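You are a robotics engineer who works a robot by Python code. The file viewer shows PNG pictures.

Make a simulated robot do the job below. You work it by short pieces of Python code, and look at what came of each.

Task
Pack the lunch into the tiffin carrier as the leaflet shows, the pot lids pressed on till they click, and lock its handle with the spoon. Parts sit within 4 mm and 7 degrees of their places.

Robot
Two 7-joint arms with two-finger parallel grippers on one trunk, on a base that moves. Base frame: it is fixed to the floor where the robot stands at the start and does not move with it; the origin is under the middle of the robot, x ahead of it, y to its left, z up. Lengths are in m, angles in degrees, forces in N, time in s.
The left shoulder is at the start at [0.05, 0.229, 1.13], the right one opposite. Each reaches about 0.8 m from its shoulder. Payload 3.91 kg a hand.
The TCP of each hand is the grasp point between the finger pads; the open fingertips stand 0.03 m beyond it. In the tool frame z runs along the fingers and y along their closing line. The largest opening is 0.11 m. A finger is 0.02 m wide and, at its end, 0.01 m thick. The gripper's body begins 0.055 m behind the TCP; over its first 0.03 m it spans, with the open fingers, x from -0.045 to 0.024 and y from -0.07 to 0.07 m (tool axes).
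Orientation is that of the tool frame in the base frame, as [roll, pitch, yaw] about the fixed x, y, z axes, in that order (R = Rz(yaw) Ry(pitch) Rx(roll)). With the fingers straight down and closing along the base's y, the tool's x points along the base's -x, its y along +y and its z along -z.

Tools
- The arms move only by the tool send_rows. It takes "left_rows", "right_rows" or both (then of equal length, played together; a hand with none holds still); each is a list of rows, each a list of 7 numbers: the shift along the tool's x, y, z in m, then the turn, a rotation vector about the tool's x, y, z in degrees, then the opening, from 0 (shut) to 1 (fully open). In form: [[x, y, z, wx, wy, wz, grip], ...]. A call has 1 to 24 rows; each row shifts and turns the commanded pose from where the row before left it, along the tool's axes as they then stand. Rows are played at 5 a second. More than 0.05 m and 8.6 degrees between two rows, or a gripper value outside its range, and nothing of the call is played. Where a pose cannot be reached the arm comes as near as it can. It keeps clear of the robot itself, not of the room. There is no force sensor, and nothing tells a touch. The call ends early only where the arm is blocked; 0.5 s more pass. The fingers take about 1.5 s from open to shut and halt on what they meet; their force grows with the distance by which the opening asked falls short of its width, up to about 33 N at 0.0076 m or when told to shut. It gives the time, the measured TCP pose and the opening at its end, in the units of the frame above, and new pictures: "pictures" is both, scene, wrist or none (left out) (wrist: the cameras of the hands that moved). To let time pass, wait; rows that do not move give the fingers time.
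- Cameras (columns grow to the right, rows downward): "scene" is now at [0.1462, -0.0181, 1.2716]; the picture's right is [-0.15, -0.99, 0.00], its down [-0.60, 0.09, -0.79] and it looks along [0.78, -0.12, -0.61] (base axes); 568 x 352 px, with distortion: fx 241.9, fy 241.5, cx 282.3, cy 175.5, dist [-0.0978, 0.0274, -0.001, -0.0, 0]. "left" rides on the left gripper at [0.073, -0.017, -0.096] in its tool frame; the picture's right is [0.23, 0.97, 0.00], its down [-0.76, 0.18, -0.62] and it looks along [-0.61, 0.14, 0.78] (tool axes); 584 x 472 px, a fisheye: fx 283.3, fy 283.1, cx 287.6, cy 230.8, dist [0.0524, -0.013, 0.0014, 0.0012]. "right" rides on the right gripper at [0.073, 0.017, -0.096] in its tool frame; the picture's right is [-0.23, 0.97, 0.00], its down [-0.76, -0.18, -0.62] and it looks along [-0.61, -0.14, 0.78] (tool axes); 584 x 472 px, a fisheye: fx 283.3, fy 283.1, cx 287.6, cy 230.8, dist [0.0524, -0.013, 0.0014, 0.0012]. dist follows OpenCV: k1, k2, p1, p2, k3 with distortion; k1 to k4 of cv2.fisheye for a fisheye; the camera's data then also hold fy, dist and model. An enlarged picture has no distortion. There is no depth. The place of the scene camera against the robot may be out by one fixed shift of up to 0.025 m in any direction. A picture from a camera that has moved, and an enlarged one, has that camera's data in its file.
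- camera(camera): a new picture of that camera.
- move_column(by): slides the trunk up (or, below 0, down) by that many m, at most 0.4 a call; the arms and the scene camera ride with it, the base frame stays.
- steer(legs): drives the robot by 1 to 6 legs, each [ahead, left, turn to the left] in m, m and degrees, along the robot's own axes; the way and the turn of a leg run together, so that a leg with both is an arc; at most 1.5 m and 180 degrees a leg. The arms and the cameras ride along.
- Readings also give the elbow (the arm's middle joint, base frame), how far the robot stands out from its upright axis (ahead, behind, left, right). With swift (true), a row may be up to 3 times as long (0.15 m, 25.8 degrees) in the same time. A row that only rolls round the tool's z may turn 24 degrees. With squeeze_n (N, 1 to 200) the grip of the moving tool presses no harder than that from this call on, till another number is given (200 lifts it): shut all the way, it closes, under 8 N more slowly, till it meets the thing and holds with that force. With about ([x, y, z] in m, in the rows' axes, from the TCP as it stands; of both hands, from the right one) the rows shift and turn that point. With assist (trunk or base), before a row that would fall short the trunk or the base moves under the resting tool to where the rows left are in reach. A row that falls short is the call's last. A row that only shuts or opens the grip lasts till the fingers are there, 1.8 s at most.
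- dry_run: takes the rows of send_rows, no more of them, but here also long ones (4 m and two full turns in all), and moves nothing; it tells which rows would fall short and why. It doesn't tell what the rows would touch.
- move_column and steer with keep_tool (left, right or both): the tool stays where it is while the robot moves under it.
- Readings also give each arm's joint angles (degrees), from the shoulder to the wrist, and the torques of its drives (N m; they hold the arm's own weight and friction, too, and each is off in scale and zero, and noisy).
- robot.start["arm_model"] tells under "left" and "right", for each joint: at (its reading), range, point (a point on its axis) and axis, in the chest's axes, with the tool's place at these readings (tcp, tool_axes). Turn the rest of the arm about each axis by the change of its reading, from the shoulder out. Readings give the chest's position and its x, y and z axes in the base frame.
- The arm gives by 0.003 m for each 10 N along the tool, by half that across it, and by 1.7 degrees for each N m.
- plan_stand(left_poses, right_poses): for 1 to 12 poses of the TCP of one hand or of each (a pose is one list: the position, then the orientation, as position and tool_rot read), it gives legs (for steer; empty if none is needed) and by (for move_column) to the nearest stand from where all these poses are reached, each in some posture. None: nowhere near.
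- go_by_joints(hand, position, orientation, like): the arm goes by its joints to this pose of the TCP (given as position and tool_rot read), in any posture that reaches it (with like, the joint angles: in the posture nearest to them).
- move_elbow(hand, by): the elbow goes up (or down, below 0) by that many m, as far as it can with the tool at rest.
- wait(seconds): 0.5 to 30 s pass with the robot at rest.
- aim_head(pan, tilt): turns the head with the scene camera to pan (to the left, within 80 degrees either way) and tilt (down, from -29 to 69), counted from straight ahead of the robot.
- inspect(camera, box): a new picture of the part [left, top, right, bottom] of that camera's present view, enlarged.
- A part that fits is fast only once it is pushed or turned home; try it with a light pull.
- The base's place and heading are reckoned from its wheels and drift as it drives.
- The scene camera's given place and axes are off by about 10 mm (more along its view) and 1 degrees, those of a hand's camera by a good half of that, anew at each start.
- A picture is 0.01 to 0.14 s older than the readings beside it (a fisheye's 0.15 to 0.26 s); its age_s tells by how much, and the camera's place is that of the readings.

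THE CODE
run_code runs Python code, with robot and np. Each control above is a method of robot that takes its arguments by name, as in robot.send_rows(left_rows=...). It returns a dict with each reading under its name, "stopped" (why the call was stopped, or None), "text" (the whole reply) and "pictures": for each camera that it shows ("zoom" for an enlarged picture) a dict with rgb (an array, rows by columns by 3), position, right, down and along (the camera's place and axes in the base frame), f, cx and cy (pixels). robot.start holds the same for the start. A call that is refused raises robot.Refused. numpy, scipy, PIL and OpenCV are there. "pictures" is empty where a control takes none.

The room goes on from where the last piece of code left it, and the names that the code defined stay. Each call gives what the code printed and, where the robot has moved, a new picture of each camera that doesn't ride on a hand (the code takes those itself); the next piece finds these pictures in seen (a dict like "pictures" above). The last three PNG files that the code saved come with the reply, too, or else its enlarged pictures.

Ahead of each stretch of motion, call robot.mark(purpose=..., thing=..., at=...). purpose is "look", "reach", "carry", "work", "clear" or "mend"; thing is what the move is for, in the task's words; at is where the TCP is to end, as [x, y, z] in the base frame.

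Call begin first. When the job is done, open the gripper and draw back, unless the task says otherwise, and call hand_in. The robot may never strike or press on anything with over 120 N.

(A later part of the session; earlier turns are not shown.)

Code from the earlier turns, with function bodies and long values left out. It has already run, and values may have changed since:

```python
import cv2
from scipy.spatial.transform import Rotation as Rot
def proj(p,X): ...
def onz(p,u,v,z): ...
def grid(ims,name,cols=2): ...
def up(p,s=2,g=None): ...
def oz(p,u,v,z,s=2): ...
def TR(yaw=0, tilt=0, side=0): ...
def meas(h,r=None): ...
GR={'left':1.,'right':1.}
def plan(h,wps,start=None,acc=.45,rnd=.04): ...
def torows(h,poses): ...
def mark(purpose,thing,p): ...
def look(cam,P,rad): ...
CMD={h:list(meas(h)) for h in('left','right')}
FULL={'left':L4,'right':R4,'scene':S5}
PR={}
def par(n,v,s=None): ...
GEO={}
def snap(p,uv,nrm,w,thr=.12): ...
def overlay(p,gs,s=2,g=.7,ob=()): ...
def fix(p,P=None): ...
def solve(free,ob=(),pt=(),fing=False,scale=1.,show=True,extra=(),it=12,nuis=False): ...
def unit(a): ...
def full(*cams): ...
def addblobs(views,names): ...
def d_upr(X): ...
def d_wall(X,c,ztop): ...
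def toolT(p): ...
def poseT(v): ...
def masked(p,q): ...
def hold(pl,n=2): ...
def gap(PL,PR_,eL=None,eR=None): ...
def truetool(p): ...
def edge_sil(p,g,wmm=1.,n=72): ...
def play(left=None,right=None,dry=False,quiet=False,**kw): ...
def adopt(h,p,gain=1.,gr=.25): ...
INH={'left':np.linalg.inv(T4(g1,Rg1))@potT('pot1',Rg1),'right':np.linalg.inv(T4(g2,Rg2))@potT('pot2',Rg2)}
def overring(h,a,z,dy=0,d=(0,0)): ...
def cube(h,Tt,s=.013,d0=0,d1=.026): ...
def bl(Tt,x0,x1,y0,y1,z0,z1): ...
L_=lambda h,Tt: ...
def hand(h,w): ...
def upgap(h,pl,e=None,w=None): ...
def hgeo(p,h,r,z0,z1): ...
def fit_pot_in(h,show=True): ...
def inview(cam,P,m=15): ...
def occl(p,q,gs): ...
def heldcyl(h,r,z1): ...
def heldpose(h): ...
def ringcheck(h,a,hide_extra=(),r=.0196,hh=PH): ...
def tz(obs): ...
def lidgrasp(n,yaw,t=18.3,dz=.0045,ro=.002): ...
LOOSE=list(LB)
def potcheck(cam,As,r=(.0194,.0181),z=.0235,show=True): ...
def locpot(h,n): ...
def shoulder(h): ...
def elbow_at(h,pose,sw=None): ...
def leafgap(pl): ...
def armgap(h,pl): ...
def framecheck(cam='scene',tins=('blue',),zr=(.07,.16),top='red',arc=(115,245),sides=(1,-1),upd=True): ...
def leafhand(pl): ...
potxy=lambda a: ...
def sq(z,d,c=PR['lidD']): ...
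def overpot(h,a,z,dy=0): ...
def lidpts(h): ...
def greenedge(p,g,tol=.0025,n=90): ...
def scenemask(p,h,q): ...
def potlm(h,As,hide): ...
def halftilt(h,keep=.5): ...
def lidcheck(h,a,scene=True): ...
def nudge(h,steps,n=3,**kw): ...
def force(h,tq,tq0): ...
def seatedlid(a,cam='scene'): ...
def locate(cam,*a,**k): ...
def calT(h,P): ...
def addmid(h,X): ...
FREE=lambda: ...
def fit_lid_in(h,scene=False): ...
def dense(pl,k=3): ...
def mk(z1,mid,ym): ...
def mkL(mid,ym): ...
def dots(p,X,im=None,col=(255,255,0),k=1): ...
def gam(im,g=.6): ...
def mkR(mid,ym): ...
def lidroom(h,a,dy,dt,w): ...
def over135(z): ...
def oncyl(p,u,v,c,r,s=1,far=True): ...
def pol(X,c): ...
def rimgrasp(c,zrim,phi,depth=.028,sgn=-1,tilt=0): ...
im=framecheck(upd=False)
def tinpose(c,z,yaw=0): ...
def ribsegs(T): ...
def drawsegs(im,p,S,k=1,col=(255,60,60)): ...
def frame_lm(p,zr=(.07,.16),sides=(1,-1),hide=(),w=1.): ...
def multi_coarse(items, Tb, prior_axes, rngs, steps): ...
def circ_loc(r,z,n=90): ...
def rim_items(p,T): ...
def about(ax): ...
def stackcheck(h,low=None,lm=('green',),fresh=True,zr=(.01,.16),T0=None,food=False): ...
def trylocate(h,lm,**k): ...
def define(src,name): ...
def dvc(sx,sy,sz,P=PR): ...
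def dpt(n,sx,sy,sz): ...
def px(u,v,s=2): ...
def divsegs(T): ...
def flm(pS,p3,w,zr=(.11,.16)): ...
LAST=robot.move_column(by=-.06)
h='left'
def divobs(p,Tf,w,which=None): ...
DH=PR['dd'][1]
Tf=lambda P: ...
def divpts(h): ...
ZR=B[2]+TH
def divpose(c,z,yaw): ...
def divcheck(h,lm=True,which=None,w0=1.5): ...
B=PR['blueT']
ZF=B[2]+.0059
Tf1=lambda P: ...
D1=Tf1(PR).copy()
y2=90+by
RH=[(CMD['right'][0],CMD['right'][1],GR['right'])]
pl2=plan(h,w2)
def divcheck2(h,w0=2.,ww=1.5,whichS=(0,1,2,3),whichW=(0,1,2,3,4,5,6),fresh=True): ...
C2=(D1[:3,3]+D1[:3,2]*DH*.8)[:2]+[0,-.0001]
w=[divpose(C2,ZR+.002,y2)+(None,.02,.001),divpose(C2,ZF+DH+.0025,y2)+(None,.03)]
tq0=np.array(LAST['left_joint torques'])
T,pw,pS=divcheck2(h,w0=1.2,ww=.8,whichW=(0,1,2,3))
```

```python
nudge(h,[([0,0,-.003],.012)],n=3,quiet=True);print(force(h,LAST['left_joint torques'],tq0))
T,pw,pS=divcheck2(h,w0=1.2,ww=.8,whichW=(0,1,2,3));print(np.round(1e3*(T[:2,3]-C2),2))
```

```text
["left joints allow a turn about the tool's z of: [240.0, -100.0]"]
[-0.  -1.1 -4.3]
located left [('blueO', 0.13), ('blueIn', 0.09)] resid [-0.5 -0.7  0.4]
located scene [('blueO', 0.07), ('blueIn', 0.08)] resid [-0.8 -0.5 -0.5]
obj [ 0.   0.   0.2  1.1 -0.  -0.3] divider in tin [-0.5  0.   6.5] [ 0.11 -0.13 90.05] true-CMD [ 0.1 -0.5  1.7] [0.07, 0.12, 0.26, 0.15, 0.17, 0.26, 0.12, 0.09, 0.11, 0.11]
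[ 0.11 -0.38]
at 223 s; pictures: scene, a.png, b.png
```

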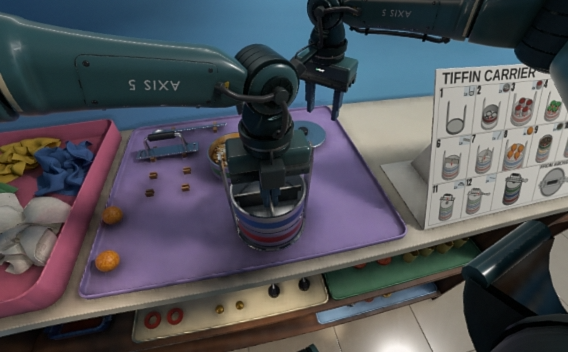

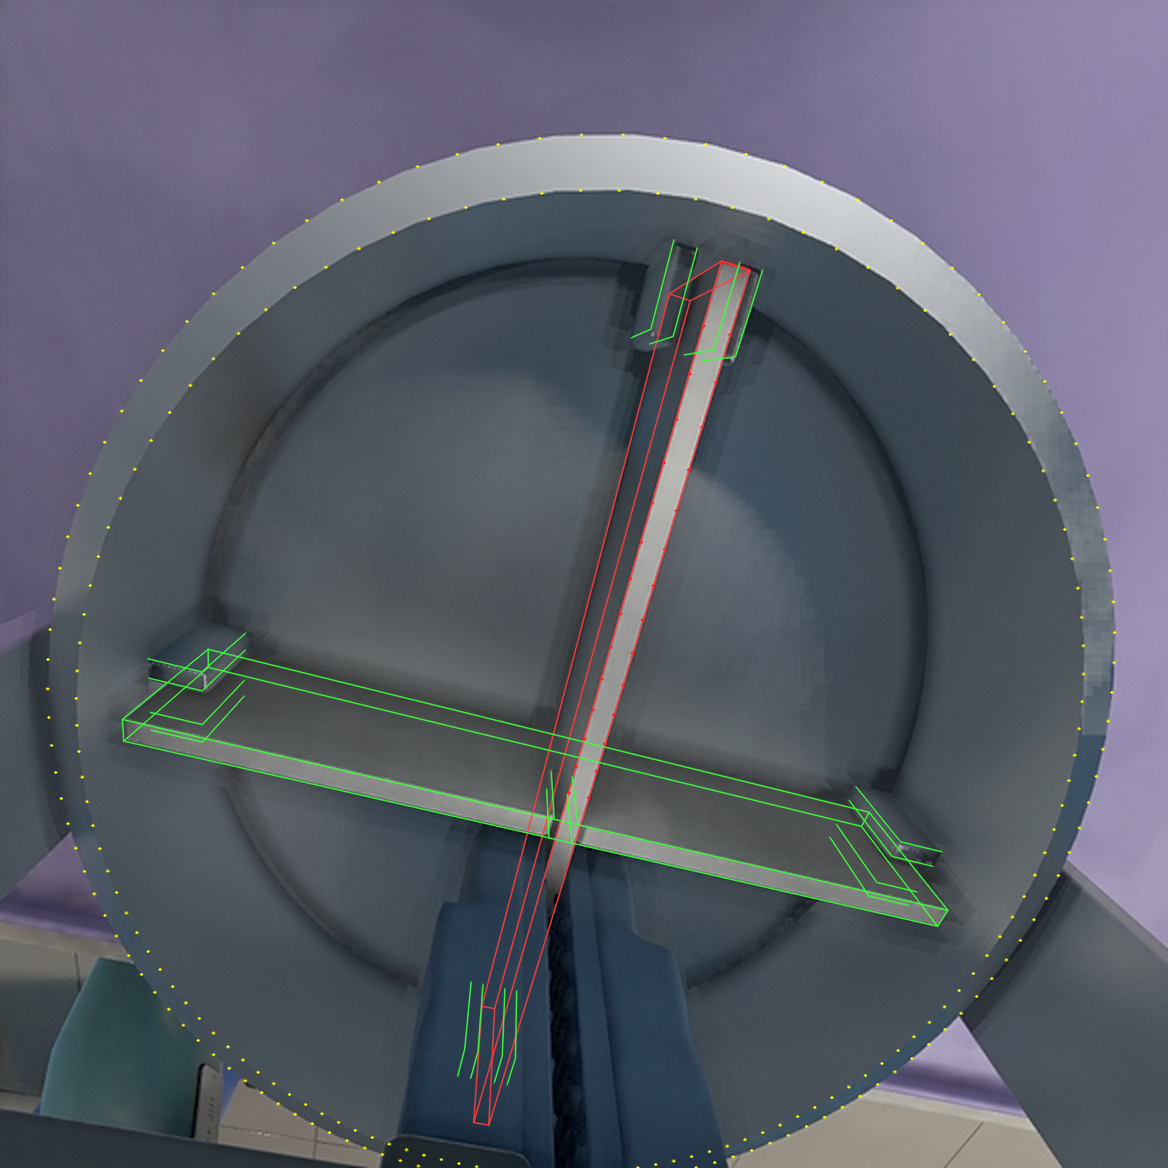

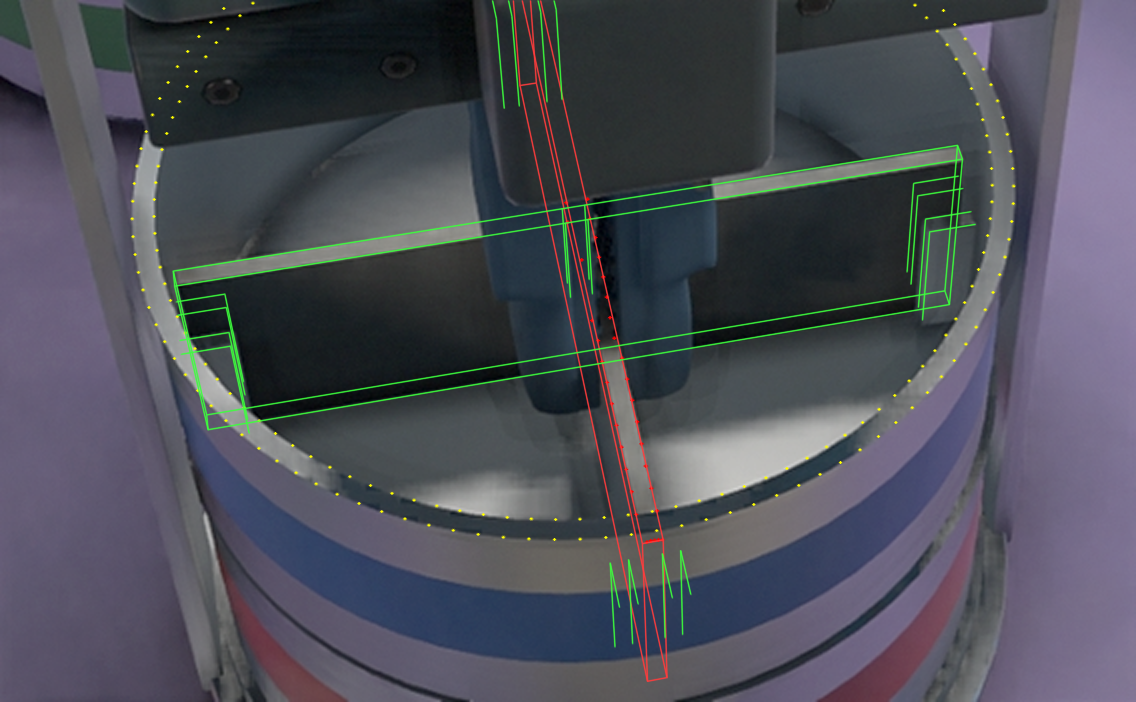

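```python
D2=T.copy()
full('scene');locate('scene',tins=('blue',))
pk=look('scene',[.62,.2,.9],.16);pk2=look('scene',[.88,-.24,.88],.09)
full('right');trylocate('right',())
grid([up(pk,2,.8)],'a.png',1);grid([up(pk2,1,.8),FULL['right']['rgb']],'b.png',2)
for n in('ball1','ball2','ball3','ball4'): print(n,PR[n],GEO[n](PR))
```

```text
located scene [('blueO', 0.2), ('blueIn', 0.06), ('ball1', 0.16), ('ball2', 0.3)] resid [-1.2 -1.   0.2]
located right [('ball3', 0.14), ('ball4', 0.38)] resid [ 0.2  0.4 -0.4]
ball1 [0.509  0.1304] ('s', array([0.509 , 0.1304, 0.8839]), np.float64(0.018059425375965072))
ball2 [0.6105 0.1473] ('s', array([0.6105, 0.1473, 0.8839]), np.float64(0.018059425375965072))
ball3 [ 0.904  -0.2595] ('s', array([ 0.904 , -0.2595,  0.8839]), np.float64(0.018059425375965072))
ball4 [ 0.8258 -0.1455] ('s', array([ 0.8258, -0.1455,  0.8839]), np.float64(0.018059425375965072))
at 223 s; pictures: a.png, b.png
```

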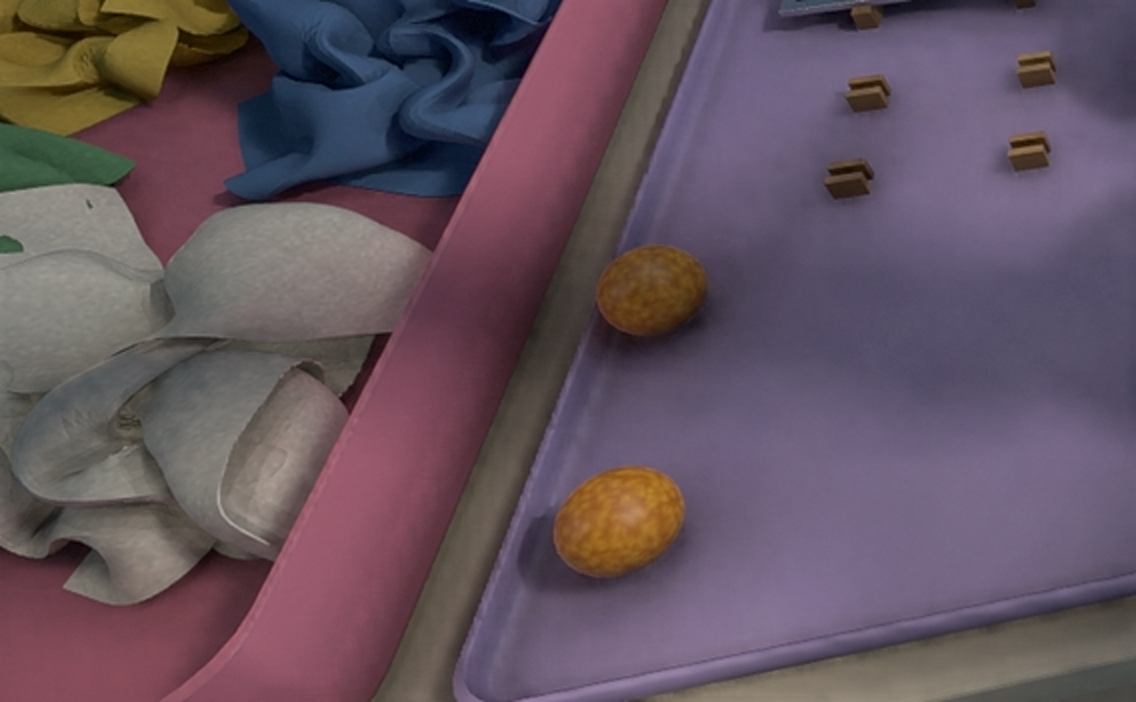

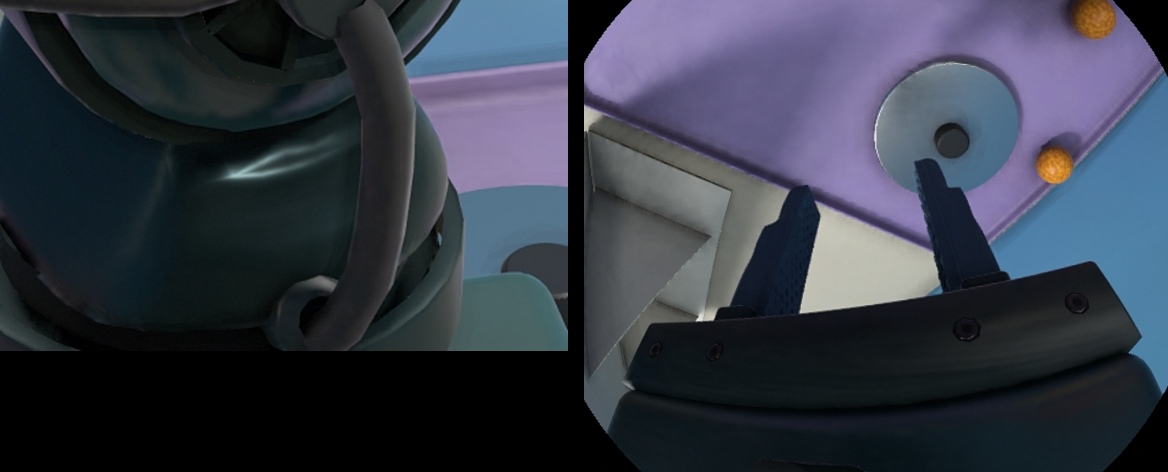

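```python
for z in(.8615,.876): print('bottom',z,oz(pk,560,265,z),oz(pk,430,575,z),'tray edge',oz(pk,600,310,z))
for z in(.90,.92,.94,.96): print('top edge',z,oz(pk,455,210,z),oz(pk,280,550,z))
BR=.01806;BIN=np.array([-.003,0,.0265])
def ballgrasp(n,Rt): return np.r_[PR[n],PR['zt'][0]+BR]-Rt@BIN,Rt
def ballpts(h): 
    v=np.random.default_rng(0).normal(size=(200,3));return v/np.linalg.norm(v,axis=1)[:,None]*BR+BIN
def d_div(X):
    o=[]
    for T_ in(D1,D2):
        L=(X-T_[:3,3])@T_[:3,:3];q=np.stack([np.abs(L[:,0])-.0015,np.abs(L[:,1])-.0594,L[:,2]-.0357],1);o.append((np.linalg.norm(np.maximum(q,0),axis=1)+np.minimum(q.max(1),0)).min())
    return min(o)
def ballplace(a,d=.035,z=.9655,t=18.3,dy=0):
    Rt=TR(a-180+dy,-t);return np.r_[B[:2]+d*unit(a)[:2],z]-Rt@BIN,Rt
def ballroom(h,a,w=.041,**k):
    p,Rt=ballplace(a,**k);b,f=hand(h,w);out=[]
    for dz in np.arange(0,.06,.004):
        B_=b@Rt.T+p+[0,0,dz];F_=f@Rt.T+p+[0,0,dz];out.append([d_upr(B_),d_upr(F_),d_wall(F_,B,ZR),d_div(F_)])
    return np.round(1e3*np.min(out,0),1)
for d in(.032,.034,.036):
    for t in(16,18.3): print(d,t,ballroom('left',315,d=d,t=t),ballroom('left',225,d=d,t=t),ballroom('right',135,d=d,t=t),ballroom('right',45,d=d,t=t))
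```

```text
bottom 0.8615 [0.6511 0.2071 0.8615] [0.5137 0.2063 0.8615] tray edge [0.6224 0.1823 0.8615]
bottom 0.876 [0.6384 0.1952 0.876 ] [0.5058 0.1944 0.876 ] tray edge [0.6107 0.1713 0.876 ]
top edge 0.9 [0.6563 0.2279 0.9   ] [0.5117 0.2269 0.9   ]
top edge 0.92 [0.6368 0.2087 0.92  ] [0.4998 0.2078 0.92  ]
top edge 0.94 [0.6172 0.1896 0.94  ] [0.4878 0.1887 0.94  ]
top edge 0.96 [0.5977 0.1704 0.96  ] [0.4759 0.1696 0.96  ]
0.032 16 [ 5.7 11.2  5.6  1.8] [ 4.8 11.2  5.6  1.7] [ 4.6 11.   5.6  1.7] [ 5.7 11.   5.6  1.8]
0.032 18.3 [ 9.  11.7  5.6  1.5] [ 8.  11.7  5.6  1.4] [ 7.8 11.5  5.6  1.4] [ 8.9 11.5  5.6  1.5]
0.034 16 [4.  9.8 3.9 1.8] [3.3 9.8 3.9 1.7] [3.1 9.6 3.9 1.7] [4.  9.6 3.9 1.8]
0.034 18.3 [ 7.1 10.3  3.9  1.5] [ 6.2 10.3  3.9  1.4] [ 5.9 10.1  3.9  1.4] [ 7.  10.1  3.9  1.5]
0.036 16 [2.7 8.4 2.2 1.8] [2.4 8.4 2.2 1.7] [2.4 8.1 2.2 1.7] [2.8 8.1 2.2 1.8]
0.036 18.3 [5.3 8.9 2.2 1.5] [4.4 9.  2.2 1.4] [4.2 8.7 2.2 1.4] [5.2 8.6 2.2 1.5]
at 223 s; pictures: none, as the robot has not moved
```

```python
BINS={'left':np.array([-.003,0,.0265]),'right':np.array([.003,0,.0265])}
def ballgrasp(h,n,Rt): return np.r_[PR[n],PR['zt'][0]+BR]-Rt@BINS[h],Rt
def ballpts(h):
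    v=np.random.default_rng(0).normal(size=(200,3));return v/np.linalg.norm(v,axis=1)[:,None]*BR+BINS[h]
def ballplace(h,a,inward,d=.033,z=.966,t=18.3,dy=0):
    Rt=TR(a+dy,t) if inward else TR(a-180+dy,-t);return np.r_[B[:2]+d*unit(a)[:2],z]-Rt@BINS[h],Rt
def ballroom(h,a,inward,w=.041,**k):
    p,Rt=ballplace(h,a,inward,**k);b,f=hand(h,w);out=[]
    for dz in np.arange(0,.06,.004):
        B_=b@Rt.T+p+[0,0,dz];F_=f@Rt.T+p+[0,0,dz];out.append([d_upr(B_),d_upr(F_),d_wall(F_,B,ZR),d_div(F_)])
    return np.round(1e3*np.min(out,0),1)
keepB={k:v.copy() for k,v in BINS.items()}
for hh,a,inw in(('left',45,0),('left',225,1),('left',225,0),('left',45,1),('left',315,0),('right',135,0),('right',315,1),('right',45,0)):
    BINS[hh][0]=.003 if inw else -.003;q=ballplace(hh,a,inw)+(.041/.11,);q2=(q[0]+[0,0,.06],q[1],q[2])
    print(hh,a,inw,ballroom(hh,a,inw),'wrist',round(elbow_at(hh,q)[2],3),'gap',gap([q,q2],RH) if hh=='left' else '',armgap(hh,[q]))
    print('   ',robot.dry_run(**{hh+'_rows':torows(hh,[q2,q])})['text'][:200])
BINS=keepB
```

```text
left 45 0 [ 8.1 10.8  4.8  2. ] wrist 0.508 gap [70, 67] [132]
    every row is in reach
left 225 1 [ 7.3 11.   4.8  1.9] wrist 0.519 gap [72, 69] [131]
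    every row is in reach
left 225 0 [ 7.3 11.   4.8  1.9] wrist 0.519 gap [72, 69] [131]
    every row is in reach
left 45 1 [ 8.1 10.8  4.8  2. ] wrist 0.508 gap [70, 67] [132]
    every row is in reach
left 315 0 [ 8.2 11.   4.8  2. ] wrist 0.481 gap [39, 69] [132]
    every row is in reach
right 135 0 [ 7.  10.8  4.8  1.9] wrist 0.355 gap  [129]
    right hand would fall short: row 1, 2 (row 1: the arm would meet the other arm; short by 0.115 m and 11.0 degrees; the last pose is in reach with the trunk moved by -0.25 m; with assist the robot look
right 315 1 [ 8.2 11.   4.8  2. ] wrist 0.334 gap  [132]
    right hand would fall short: row 1, 2 (row 1: the arm would meet the other arm; short by 0.102 m and 6.0 degrees; the last pose is in reach with the trunk moved by -0.2 m; with assist the robot looks 
right 45 0 [ 8.1 10.8  4.8  2. ] wrist 0.313 gap  [130]
    right hand would fall short: row 1, 2 (row 1: the arm would meet the other arm; short by 0.085 m and 33.0 degrees; the last pose is in reach with the trunk moved by -0.25 m; with assist the robot look
at 223 s; pictures: scene
```

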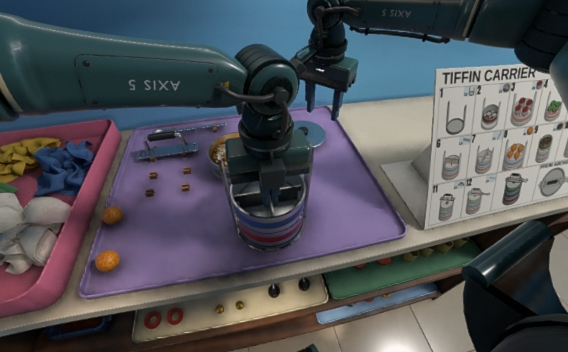

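```python
h='left';p0,R0=CMD[h];p0=p0+[0,0,.0012];BINS[h][0]=-.003
gp,gR=ballgrasp(h,'ball1',TR(195,-10))
g0=GR[h];GR[h]=.011/.11
pl=plan(h,[(p0+[0,0,.05],R0,.011,.10,.01),(np.array([.495,-.155,1.035]),TR(182,-2),.015,.2,.025),(np.array([.485,-.03,1.03]),TR(188,-6),.035,.22,.04),(np.r_[gp[:2]+[-.005,-.02],.985],gR,.05,.22,.04),(gp+[0,0,.035],gR,.052,.15)],start=(p0,R0));GR[h]=g0
u=upgap(h,dense(pl,2));print(u);assert min(u)>=10
mark('clear','divider',p0+[0,0,.05])
play(left=[(p0,R0,0.),(p0,R0,.011/.11)],quiet=True)
mark('reach','sweet',gp)
play(left=hold(pl,3))
def ballfit(h,n):
    full(h);c=np.r_[PR[n],PR['zt'][0]+BR];p=look(h,c,.03);ob=[(p,m,masked(p,q)) for _,m,q in addblobs([p],[n])]
    rs=solve([],ob,nuis=True,show=False,scale=.7)
    for w in(.8,): ob=[(p,n,masked(p,edge_sil(p,GEO[n](PR),w)))];rs=solve([],ob,nuis=True,show=False,scale=.7)
    Tt=truetool(FULL[h]);print(n,'res',np.round(np.median(abs(rs[0])),2),len(ob[0][2]),'true-CMD',np.round(1e3*(Tt[:3,3]-CMD[h][0]),1),'ball in tool',np.round(1e3*(c-Tt[:3,3])@Tt[:3,:3],1))
    return overlay(p,[],1,ob=ob)
im=ballfit(h,'ball1')
full('scene');ps2,os_=locate('scene',tins=('blue','green'),use_loose=False);pS=look('scene',D1[:3,3]+[0,0,.02],.07)
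grid([im,FULL[h]['rgb']],'a.png',2);grid([drawsegs(up(pS,2,.7),pS,np.vstack([divsegs(D1),divsegs(D2)]),2)],'b.png',1)
```

```text
[11, 12, 16, 22, 30, 33, 38, 32, 36, 37, 36, 36, 44, 52, 62, 76, 93, 111, 130, 143, 156, 162, 168, 171, 173]
["left joints allow a turn about the tool's z of: [240.0, -100.0]"]
["left joints allow a turn about the tool's z of: [250.0, -90.0]"]
left [0.5061 0.1318 0.9455] [-164.9  -10.4    0. ] err mm [-1.3  1.8 -0. ] deg [ 0.1  -0.39  0.1 ] open 0.0509 q [110.5, 36.7, -122.9, 118.8, -96.0, 62.9, 82.4] elb [0.3303 0.3536 1.2596]
Traceback (most recent call last):
  File "code177", line 16, in <module>
    im=ballfit(h,'ball1')
  File "code177", line 13, in ballfit
    for w in(.8,): ob=[(p,n,masked(p,edge_sil(p,GEO[n](PR),w)))];rs=solve([],ob,nuis=True,show=False,scale=.7)
                                     ~~~~~~~~^^^^^^^^^^^^^^^^
  File "code58", line 3, in edge_sil
    for z in(g[2],g[3]):
                  ~^^^
IndexError: tuple index out of range
at 227 s; pictures: scene, 1100_zoom.png
```

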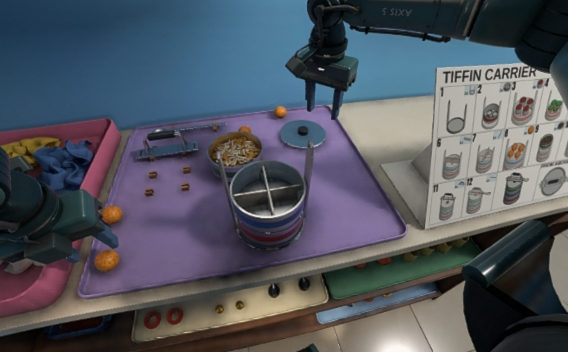

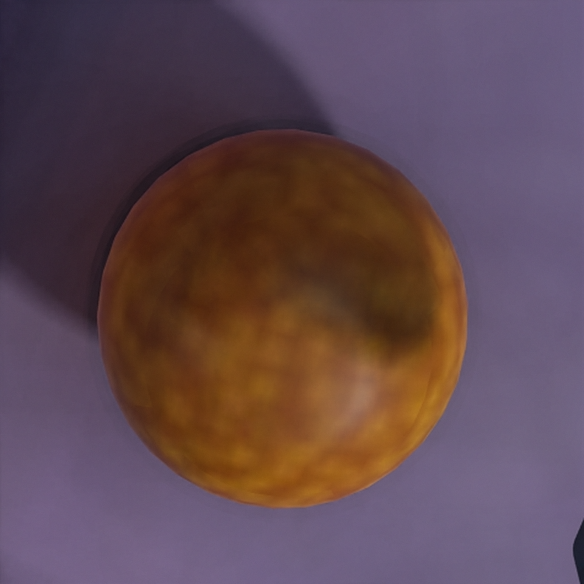

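```python
def ballfit(h,n):
    full(h);c=np.r_[PR[n],PR['zt'][0]+BR];p=look(h,c,.03);ob=[(p,m,masked(p,q)) for _,m,q in addblobs([p],[n])]
    rs=solve([],ob,nuis=True,show=False,scale=.7)
    Tt=truetool(FULL[h]);print(n,'res',np.round(np.median(abs(rs[0])),2),len(ob[0][2]),'true-CMD',np.round(1e3*(Tt[:3,3]-CMD[h][0]),1),'ball in tool',np.round(1e3*(c-Tt[:3,3])@Tt[:3,:3],1))
    return overlay(p,[],1,ob=ob)
im=ballfit(h,'ball1')
full('scene');ps2,os_=locate('scene',tins=('blue','green'),use_loose=False);pS=look('scene',D1[:3,3]+[0,0,.02],.07)
grid([im,FULL[h]['rgb']],'a.png',2);grid([drawsegs(up(pS,2,.7),pS,np.vstack([divsegs(D1),divsegs(D2)]),2)],'b.png',1)
```

```text
ball1 res 0.24 48 true-CMD [-0.3 -0.1 -1.5] ball in tool [-8.9 -0.  59.5]
located scene [('blueO', 0.1), ('blueIn', 0.06), ('green', 0.08), ('greenI', 0.05)] resid [-1.3 -1.2  0.3]
at 227 s; pictures: a.png, b.png
```

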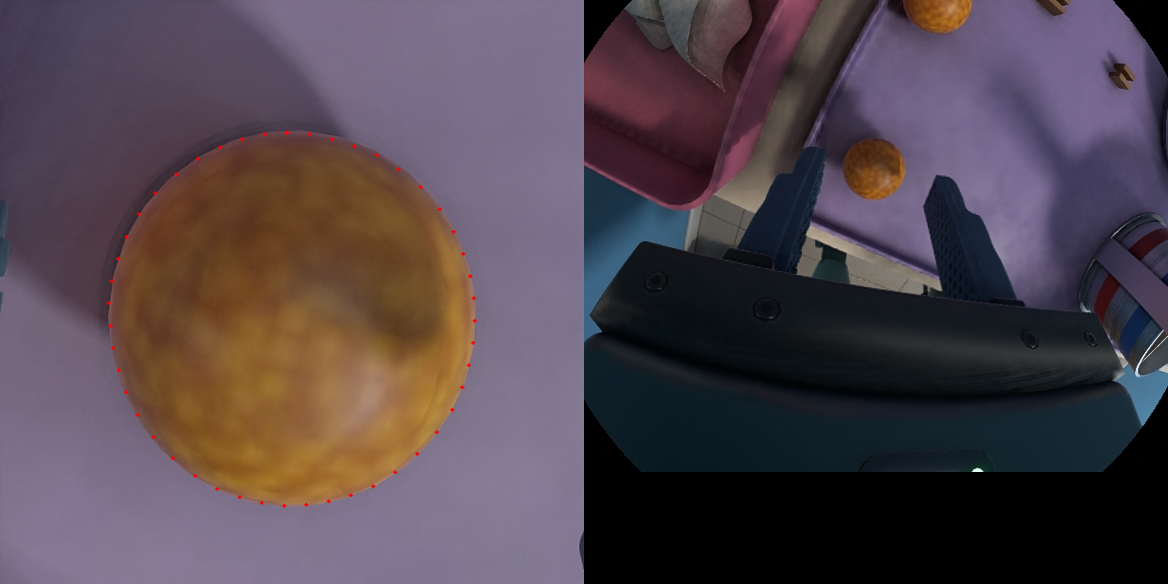

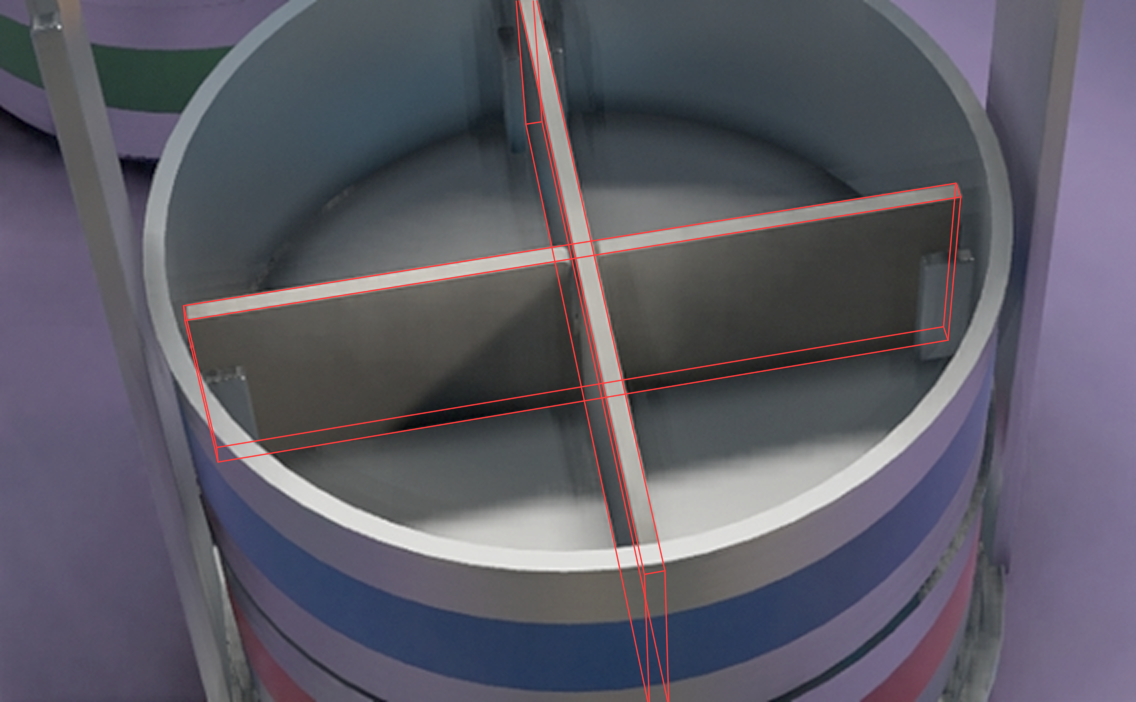

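```python
def heldball(h):
    full(h);Tt=truetool(FULL[h]);c=Tt[:3,:3]@BINS[h]+Tt[:3,3];p=look(h,c,.028)
    par('hb',c,[.003]*3);GEO['hb']=lambda P:('s',P['hb'],BR)
    a=p['rgb'].astype(float);m=((a[...,0]>1.5*a[...,2]+8)&(a[...,0]>1.15*a[...,1])).astype(np.uint8);m=cv2.morphologyEx(m,cv2.MORPH_OPEN,np.ones((5,5),np.uint8))
    cs,_=cv2.findContours(m,cv2.RETR_EXTERNAL,cv2.CHAIN_APPROX_NONE);u0=proj(fix(p),c)[0]
    cs=[x for x in cs if cv2.pointPolygonTest(x,(float(u0[0]),float(u0[1])),False)>0] or cs
    q=max(cs,key=cv2.contourArea)[::12,0].astype(float);q=masked(p,q)
    ob=[(p,'hb',q)];rs=solve(['hb'],ob,show=False,scale=1.)
    v=(PR['hb']-Tt[:3,3])@Tt[:3,:3];print('held ball',np.round(1e3*v,1),np.round(np.median(abs(rs[0])),2),len(q));return v,overlay(p,[],1,ob=ob)
def pickball(h,n,gp,gR,gain=.6):
    adopt(h,FULL[h],gain,.25)
    pl=plan(h,[(gp+[0,0,.008],gR,.048,.08,.003),(gp,gR,.046,.035)])
    play(**{h:pl+[pl[-1]]},quiet=True);play(**{h:[(gp,gR,0.)]*2},squeeze_n=8)
    LOOSE.remove(n);return heldball(h)
v,im=pickball(h,'ball1',gp,gR);grid([im,FULL[h]['rgb']],'a.png',2)
```

```text
adopt left [-0.3 -0.1 -1.5] [ 0.09 -0.34  0.13]
["left joints allow a turn about the tool's z of: [250.0, -90.0]"]
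["left joints allow a turn about the tool's z of: [250.0, -90.0]"]
left [0.5078 0.1316 0.9132] [-164.9  -10.4    0. ] err mm [0.4 1.6 2.7] deg [ 0.1  -0.39  0.1 ] open 0.0334 q [106.1, 35.2, -124.5, 117.3, -100.9, 60.6, 84.7] elb [0.3434 0.3516 1.2414]
held ball [-3.9 -0.6 28.8] 0.27 64
at 230 s; pictures: scene, a.png
```

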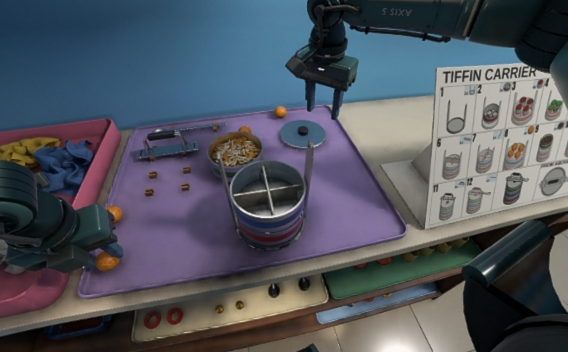

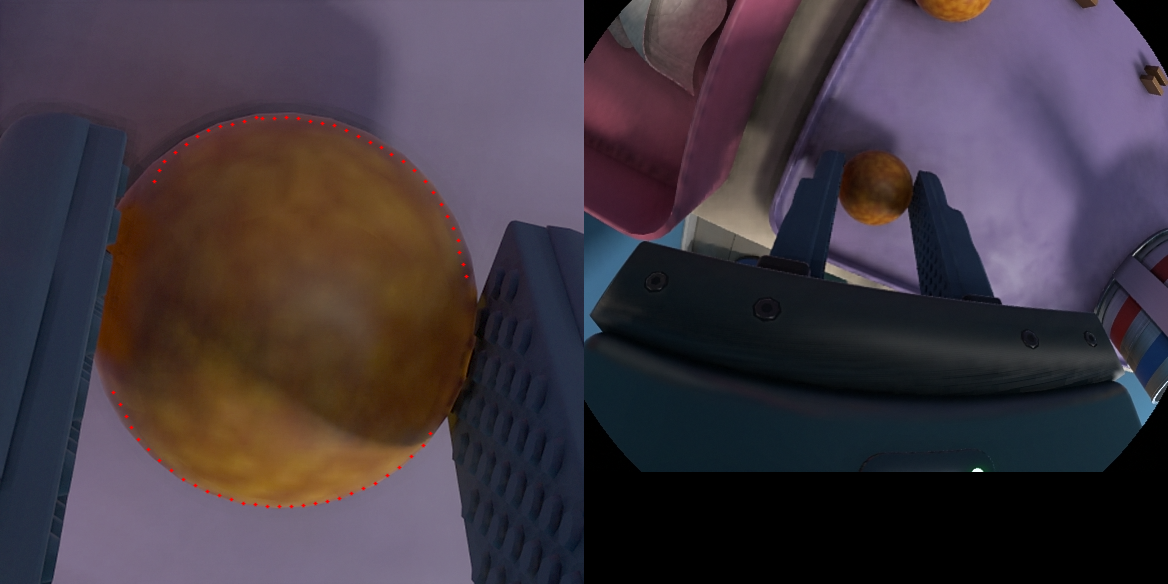

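```python
def heldball(h,fresh=True):
    if fresh: full(h)
    Tt=truetool(FULL[h]);c=Tt[:3,:3]@BINS[h]+Tt[:3,3];p=look(h,c,.028)
    par('hb',c,[.003]*3);GEO['hb']=lambda P:('s',P['hb'],BR)
    a=p['rgb'].astype(float);m=((a[...,0]>1.3*a[...,2]+5)&(a[...,0]>1.1*a[...,1])).astype(np.uint8);m=cv2.morphologyEx(m,cv2.MORPH_OPEN,np.ones((5,5),np.uint8))
    cs,_=cv2.findContours(m,cv2.RETR_EXTERNAL,cv2.CHAIN_APPROX_NONE);u0=proj(fix(p),c)[0]
    cs=[x for x in cs if cv2.pointPolygonTest(x,(float(u0[0]),float(u0[1])),False)>0] or cs
    q=max(cs,key=cv2.contourArea)[::12,0].astype(float);nr=q-q.mean(0);nr/=np.linalg.norm(nr,axis=1)[:,None]
    q=masked(p,snap(p,q+2*nr,nr,6))
    ob=[(p,'hb',q)];rs=solve(['hb'],ob,show=False,scale=1.)
    v=(PR['hb']-Tt[:3,3])@Tt[:3,:3];print('held ball',np.round(1e3*v,1),np.round(np.median(abs(rs[0])),2),len(q));return v,overlay(p,[],1,ob=ob)
v,im=heldball(h);grid([im],'a.png',1)
p0,R0=CMD[h]
def carry(h,a,inw,mids,zs=.028):
    tp,tR=ballplace(h,a,inw);p0,R0=CMD[h]
    return plan(h,[(p0+[0,0,.03],R0,None,.10,.01)]+mids+[(np.r_[tp[:2],1.045],tR,None,.2,.015),(tp+[0,0,zs],tR,None,.10)]),tp,tR
pl,tp,tR=carry(h,45,0,[(np.array([.495,.02,1.02]),TR(200,-13),None,.22,.05),(np.array([.48,-.15,1.05]),TR(212,-17),None,.22,.04)])
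print(upgap(h,dense(pl,2),ballpts(h),w=.034),gap(pl,RH));play(left=pl+[(tp,tR,0)],dry=True)
```

```text
held ball [-2.5 -0.9 26.9] 0.08 61
[173, 172, 170, 159, 148, 133, 118, 102, 87, 73, 61, 51, 38, 29, 25, 31, 38, 36, 37, 28, 17, 13, 13, 13, 13, 13, 13] [343, 336, 315, 286, 258, 229, 200, 176, 158, 135, 100, 72, 67, 68]
every row is in reach
at 230 s; pictures: scene, a.png
```

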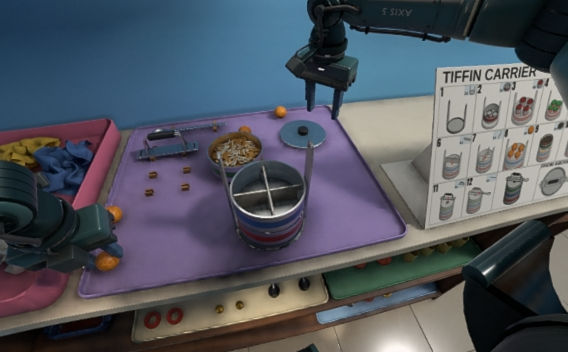

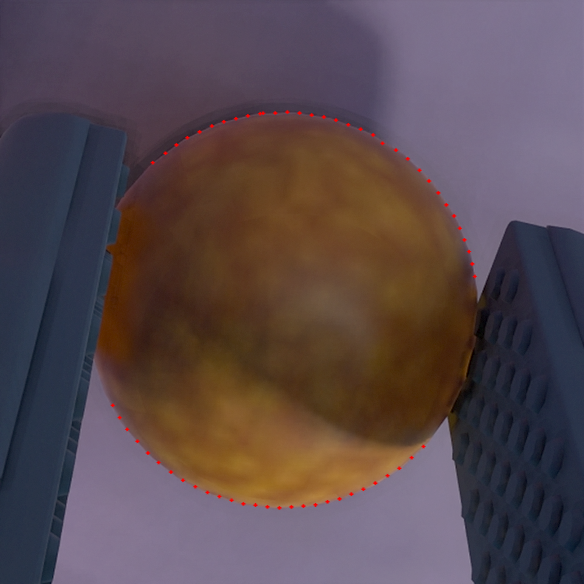

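```python
BINS[h]=v.copy()
pl,tp,tR=carry(h,45,0,[(np.array([.495,.02,1.02]),TR(200,-13),None,.22,.05),(np.array([.48,-.15,1.05]),TR(212,-17),None,.22,.04)],zs=.010)
mark('carry','sweet',tp)
play(left=hold(pl,3))
def ballcheck(h,a):
    full(h);Tt=toolT(FULL[h]);hide=[('s',Tt[:3,:3]@BINS[h]+Tt[:3,3],BR+.001)]
    ps,ob=locate(h,tins=('blue',),use_loose=False,hide=hide);v,im=heldball(h,False);Tt=truetool(FULL[h])
    print('ball - tin axis',pol(PR['hb'],B),'true-CMD',np.round(1e3*(Tt[:3,3]-CMD[h][0]),1))
    grid([im,drawsegs(overlay(ps[0][0],ps[0][1],1,ob=ob),ps[0][0],np.vstack([divsegs(D1),divsegs(D2)]),1)],'a.png',2);return v
v=ballcheck(h,45)
```

```text
["left joints allow a turn about the tool's z of: [290.0, -50.0]"]
left [ 0.5731 -0.1482  1.003 ] [-135.14  -18.3     0.18] err mm [1.2 0.4 0.7] deg [ 0.13  0.13 -0.14] open 0.0334 q [110.5, -19.6, -110.5, 74.1, -79.0, 79.6, 120.6] elb [0.4237 0.0741 1.2739]
located left [('blueO', 0.05), ('blueIn', 0.16)] resid [ 1.3 -1.2 -0.5]
held ball [-2.6 -0.9 27. ] 0.11 70
ball - tin axis [ 33.9  40.7 109.9] true-CMD [ 2.3 -1.2 -0.2]
at 234 s; pictures: scene, a.png
```

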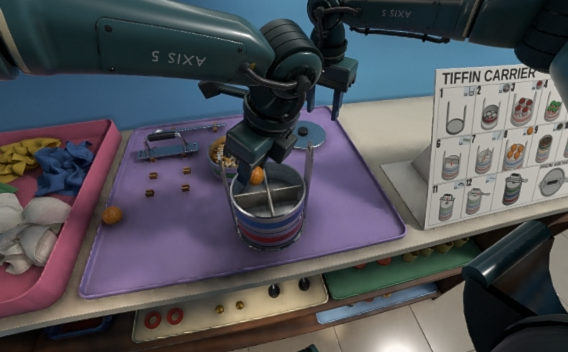

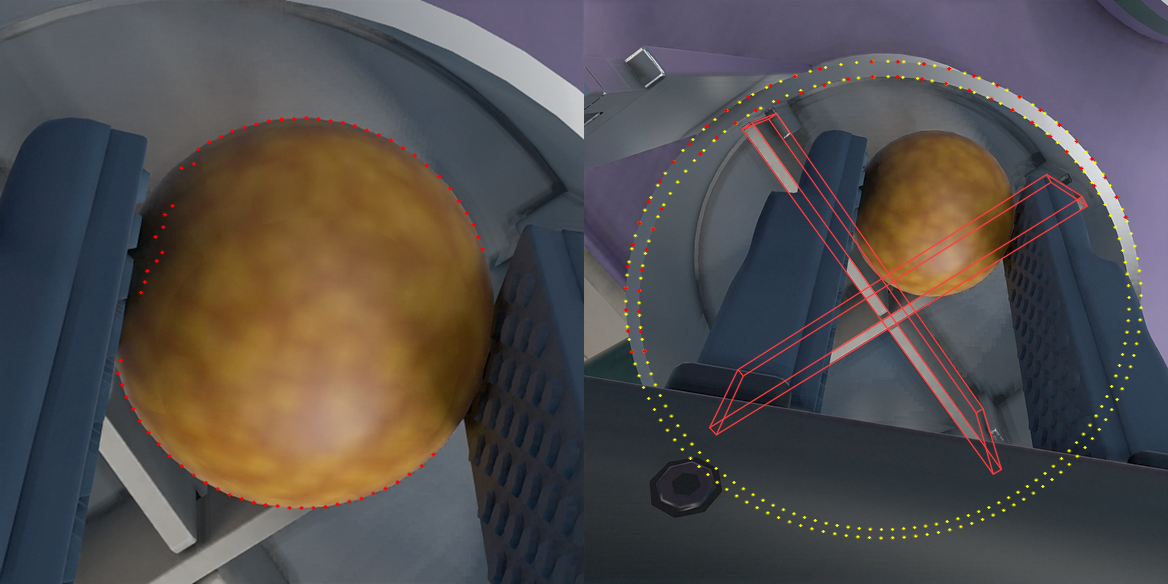

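```python
def release(h,a,inw,v):
    BINS[h]=v.copy();adopt(h,FULL[h],.9,.3);tp,tR=ballplace(h,a,inw);print('room',ballroom(h,a,inw))
    play(**{h:hold(plan(h,[(tp+[0,0,.006],tR,None,.025,.002),(tp,tR,None,.025)]),1)},quiet=True)
    mark('clear','sweet',tp+[0,0,.05])
    play(**{h:[(tp,tR,.041/.11)]*2},quiet=True);return tp,tR
tp,tR=release(h,45,0,v)
BINS[h]=np.array([.003,0,.0265]);gp,gR=ballgrasp(h,'ball2',TR(235,0))
pl=plan(h,[(np.r_[tp[:2],1.04],tR,.041,.15,.015),(np.array([.63,-.14,1.06]),TR(228,-12),.043,.2,.03),(np.array([.635,-.02,1.045]),TR(232,-5),.047,.22,.04),(np.r_[gp[:2]+[.003,-.02],.99],gR,.05,.22,.04),(gp+[0,0,.035],gR,.052,.15)])
u=upgap(h,dense(pl,2));g_=gap(pl,RH);print(u,g_);assert min(u)>=6 and min(g_)>25
mark('reach','sweet',gp)
play(left=hold(pl,3))
im=ballfit(h,'ball2')
pS=look('scene',D1[:3,3]+[0,0,.02],.07)
grid([im,FULL[h]['rgb'],up(pS,1,.7)],'a.png',3)
```

```text
adopt left [ 2.3 -1.2 -0.2] [ 0.1  -0.   -0.17]
room [ 8.7 11.8  4.7  2.3]
["left joints allow a turn about the tool's z of: [290.0, -50.0]"]
["left joints allow a turn about the tool's z of: [290.0, -50.0]"]
[11, 11, 11, 10, 17, 22, 28, 28, 36, 49, 61, 66, 76, 85, 96, 109, 124, 141, 159, 170, 181, 187, 192, 195, 197] [68, 65, 50, 40, 68, 108, 150, 191, 232, 273, 299, 314, 320]
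["left joints allow a turn about the tool's z of: [260.0, -90.0]"]
left [0.6076 0.1463 0.9474] [-124.9   -0.3    0. ] err mm [-1.2  1.4  2. ] deg [ 0.25 -0.17  0.1 ] open 0.0516 q [100.6, 26.9, -113.9, 85.0, -78.5, 72.2, 95.4] elb [0.3776 0.318  1.2208]
ball2 res 0.33 48 true-CMD [-1.1 -0.5  0.6] ball in tool [ 4.   0.7 62.1]
at 239 s; pictures: scene, a.png
```

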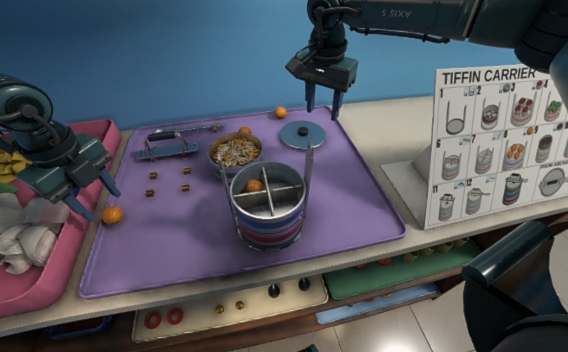

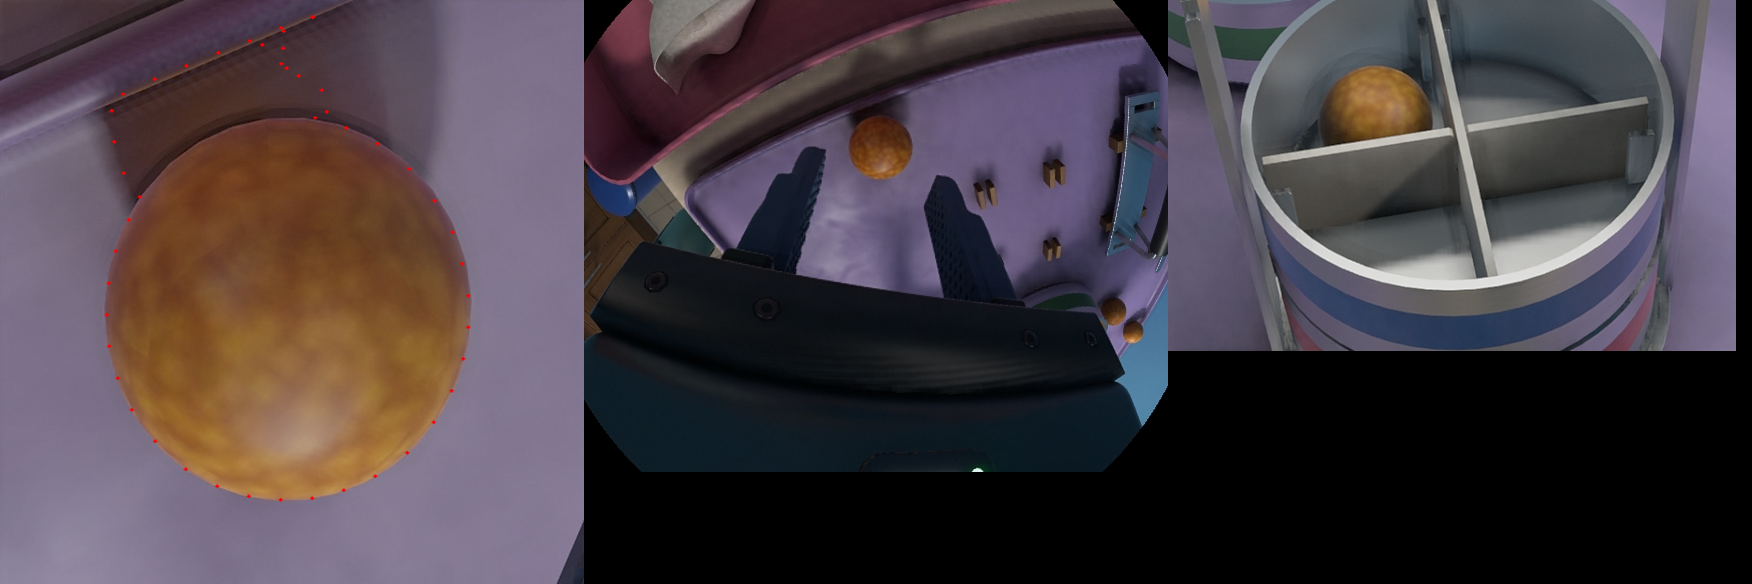

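```python
v,im=pickball(h,'ball2',gp,gR);grid([im,FULL[h]['rgb']],'a.png',2)
BINS[h]=v.copy()
mids=[(np.array([.62,.04,1.02]),TR(232,5),None,.22,.05),(np.array([.615,-.15,1.06]),TR(228,12),None,.22,.04)]
pl,tp,tR=carry(h,225,1,mids,zs=.010)
print(upgap(h,dense(pl,2),ballpts(h),w=.034),gap(pl,RH));play(left=pl+[(tp,tR,0)],dry=True)
```

```text
adopt left [-1.1 -0.5  0.6] [ 0.08 -0.03  0.1 ]
["left joints allow a turn about the tool's z of: [260.0, -80.0]"]
["left joints allow a turn about the tool's z of: [260.0, -80.0]"]
left [0.6087 0.1462 0.9125] [-124.9   -0.3    0. ] err mm [-0.1  1.4  2.1] deg [ 0.25 -0.17  0.1 ] open 0.035 q [97.5, 25.6, -116.3, 83.3, -80.2, 68.2, 95.4] elb [0.3813 0.309  1.2126]
held ball [ 4.8 -1.1 26.2] 0.32 83
[197, 195, 193, 182, 171, 157, 142, 127, 114, 100, 89, 78, 65, 50, 34, 20, 19, 22, 27, 27, 34, 23, 16, 13, 11, 11, 11, 11, 11] [324, 317, 291, 256, 221, 183, 142, 101, 63, 44, 51, 63, 67, 66, 68]
every row is in reach
at 242 s; pictures: scene, a.png
```

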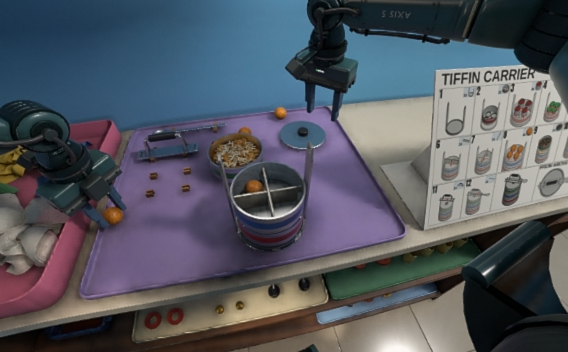

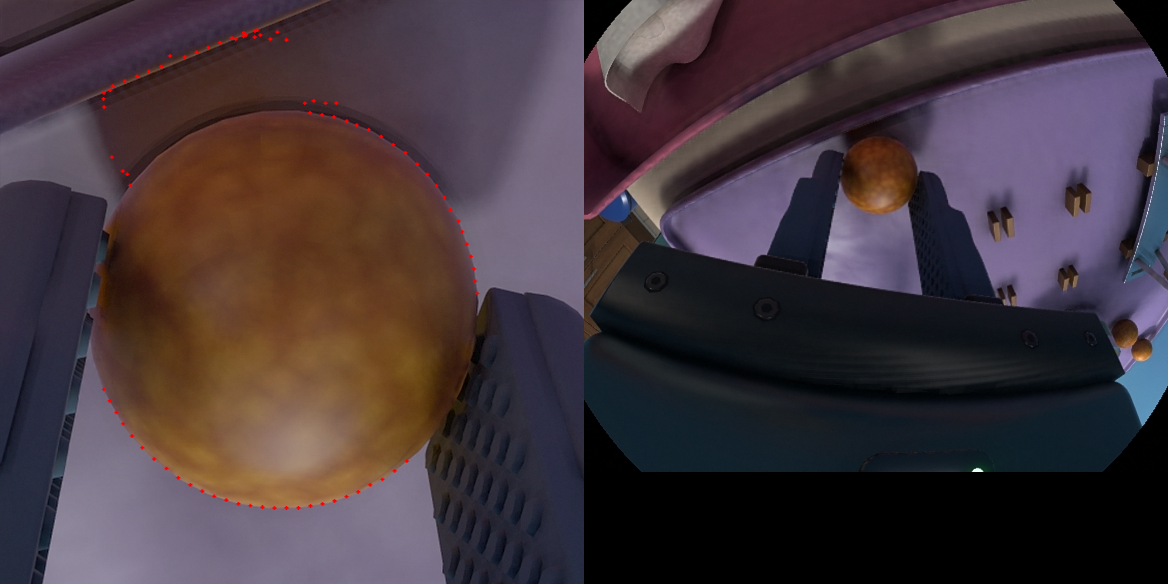

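```python
mark('carry','sweet',tp)
play(left=hold(pl,3))
v=ballcheck(h,225)
```

```text
["left joints allow a turn about the tool's z of: [280.0, -80.0]"]
left [ 0.5321 -0.1863  1.0038] [-134.77   17.9    -0.09] err mm [-0.1  2.3  1.4] deg [ 0.22 -0.35  0.23] open 0.0006 q [99.8, -11.3, -101.0, 71.8, -59.5, 74.5, 108.7] elb [0.44   0.1212 1.2273]
located left [('blueO', 0.1), ('blueIn', 0.1)] resid [-0.8 -0.7  0.4]
Traceback (most recent call last):
  File "code184", line 3, in <module>
    v=ballcheck(h,225)
  File "code181", line 7, in ballcheck
    ps,ob=locate(h,tins=('blue',),use_loose=False,hide=hide);v,im=heldball(h,False);Tt=truetool(FULL[h])
                                                                  ~~~~~~~~^^^^^^^^^
  File "code180", line 8, in heldball
    q=max(cs,key=cv2.contourArea)[::12,0].astype(float);nr=q-q.mean(0);nr/=np.linalg.norm(nr,axis=1)[:,None]
      ~~~^^^^^^^^^^^^^^^^^^^^^^^^
ValueError: max() iterable argument is empty
at 246 s; pictures: scene, 1140_zoom.png, 1141_zoom.png
```

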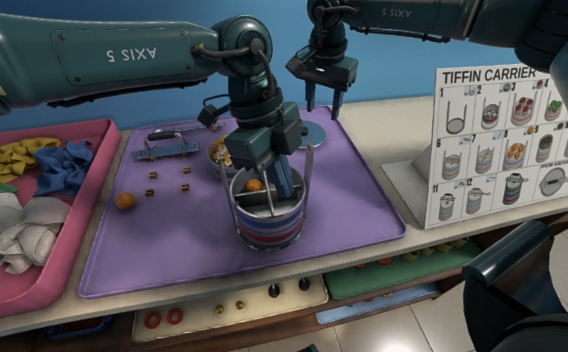

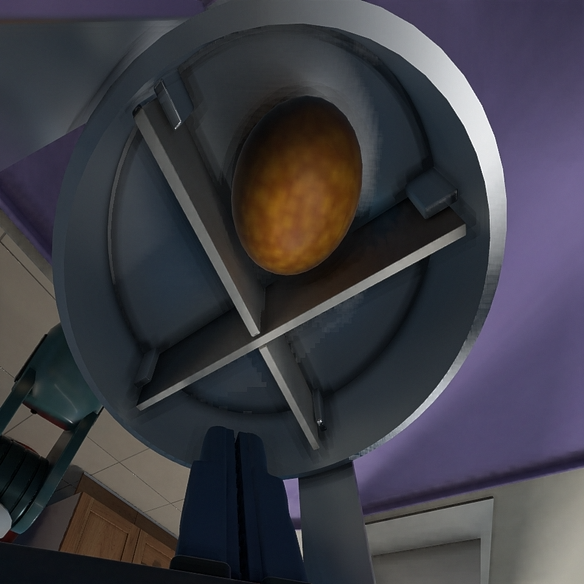

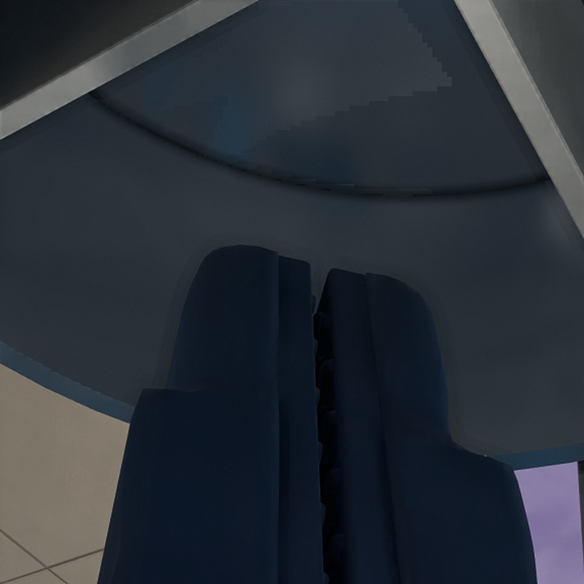

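```python
import time
def findball(guess):
    full('scene');p=look('scene',guess,.07);a=p['rgb'].astype(float);m=((a[...,0]>1.5*a[...,2]+8)&(a[...,0]>1.1*a[...,1])&(a[...,1]>1.15*a[...,2])).astype(np.uint8);m=cv2.morphologyEx(m,cv2.MORPH_OPEN,np.ones((5,5),np.uint8))
    n,lab,st,ce=cv2.connectedComponentsWithStats(m);k=1+st[1:,4].argmax();return onz(fix(p),*ce[k],PR['zt'][0]+BR),p
g_=onz(fix(FULL['scene']),125,200,.884);print(g_)
for i in range(2):
    X,p=findball(g_);print(X);time.sleep(.5)
grid([up(p,2,.8)],'a.png',1)
```

```text
[0.644  0.1278 0.884 ]
[0.646  0.1282 0.8839]
[0.646  0.1282 0.8839]
at 246 s; pictures: a.png
```

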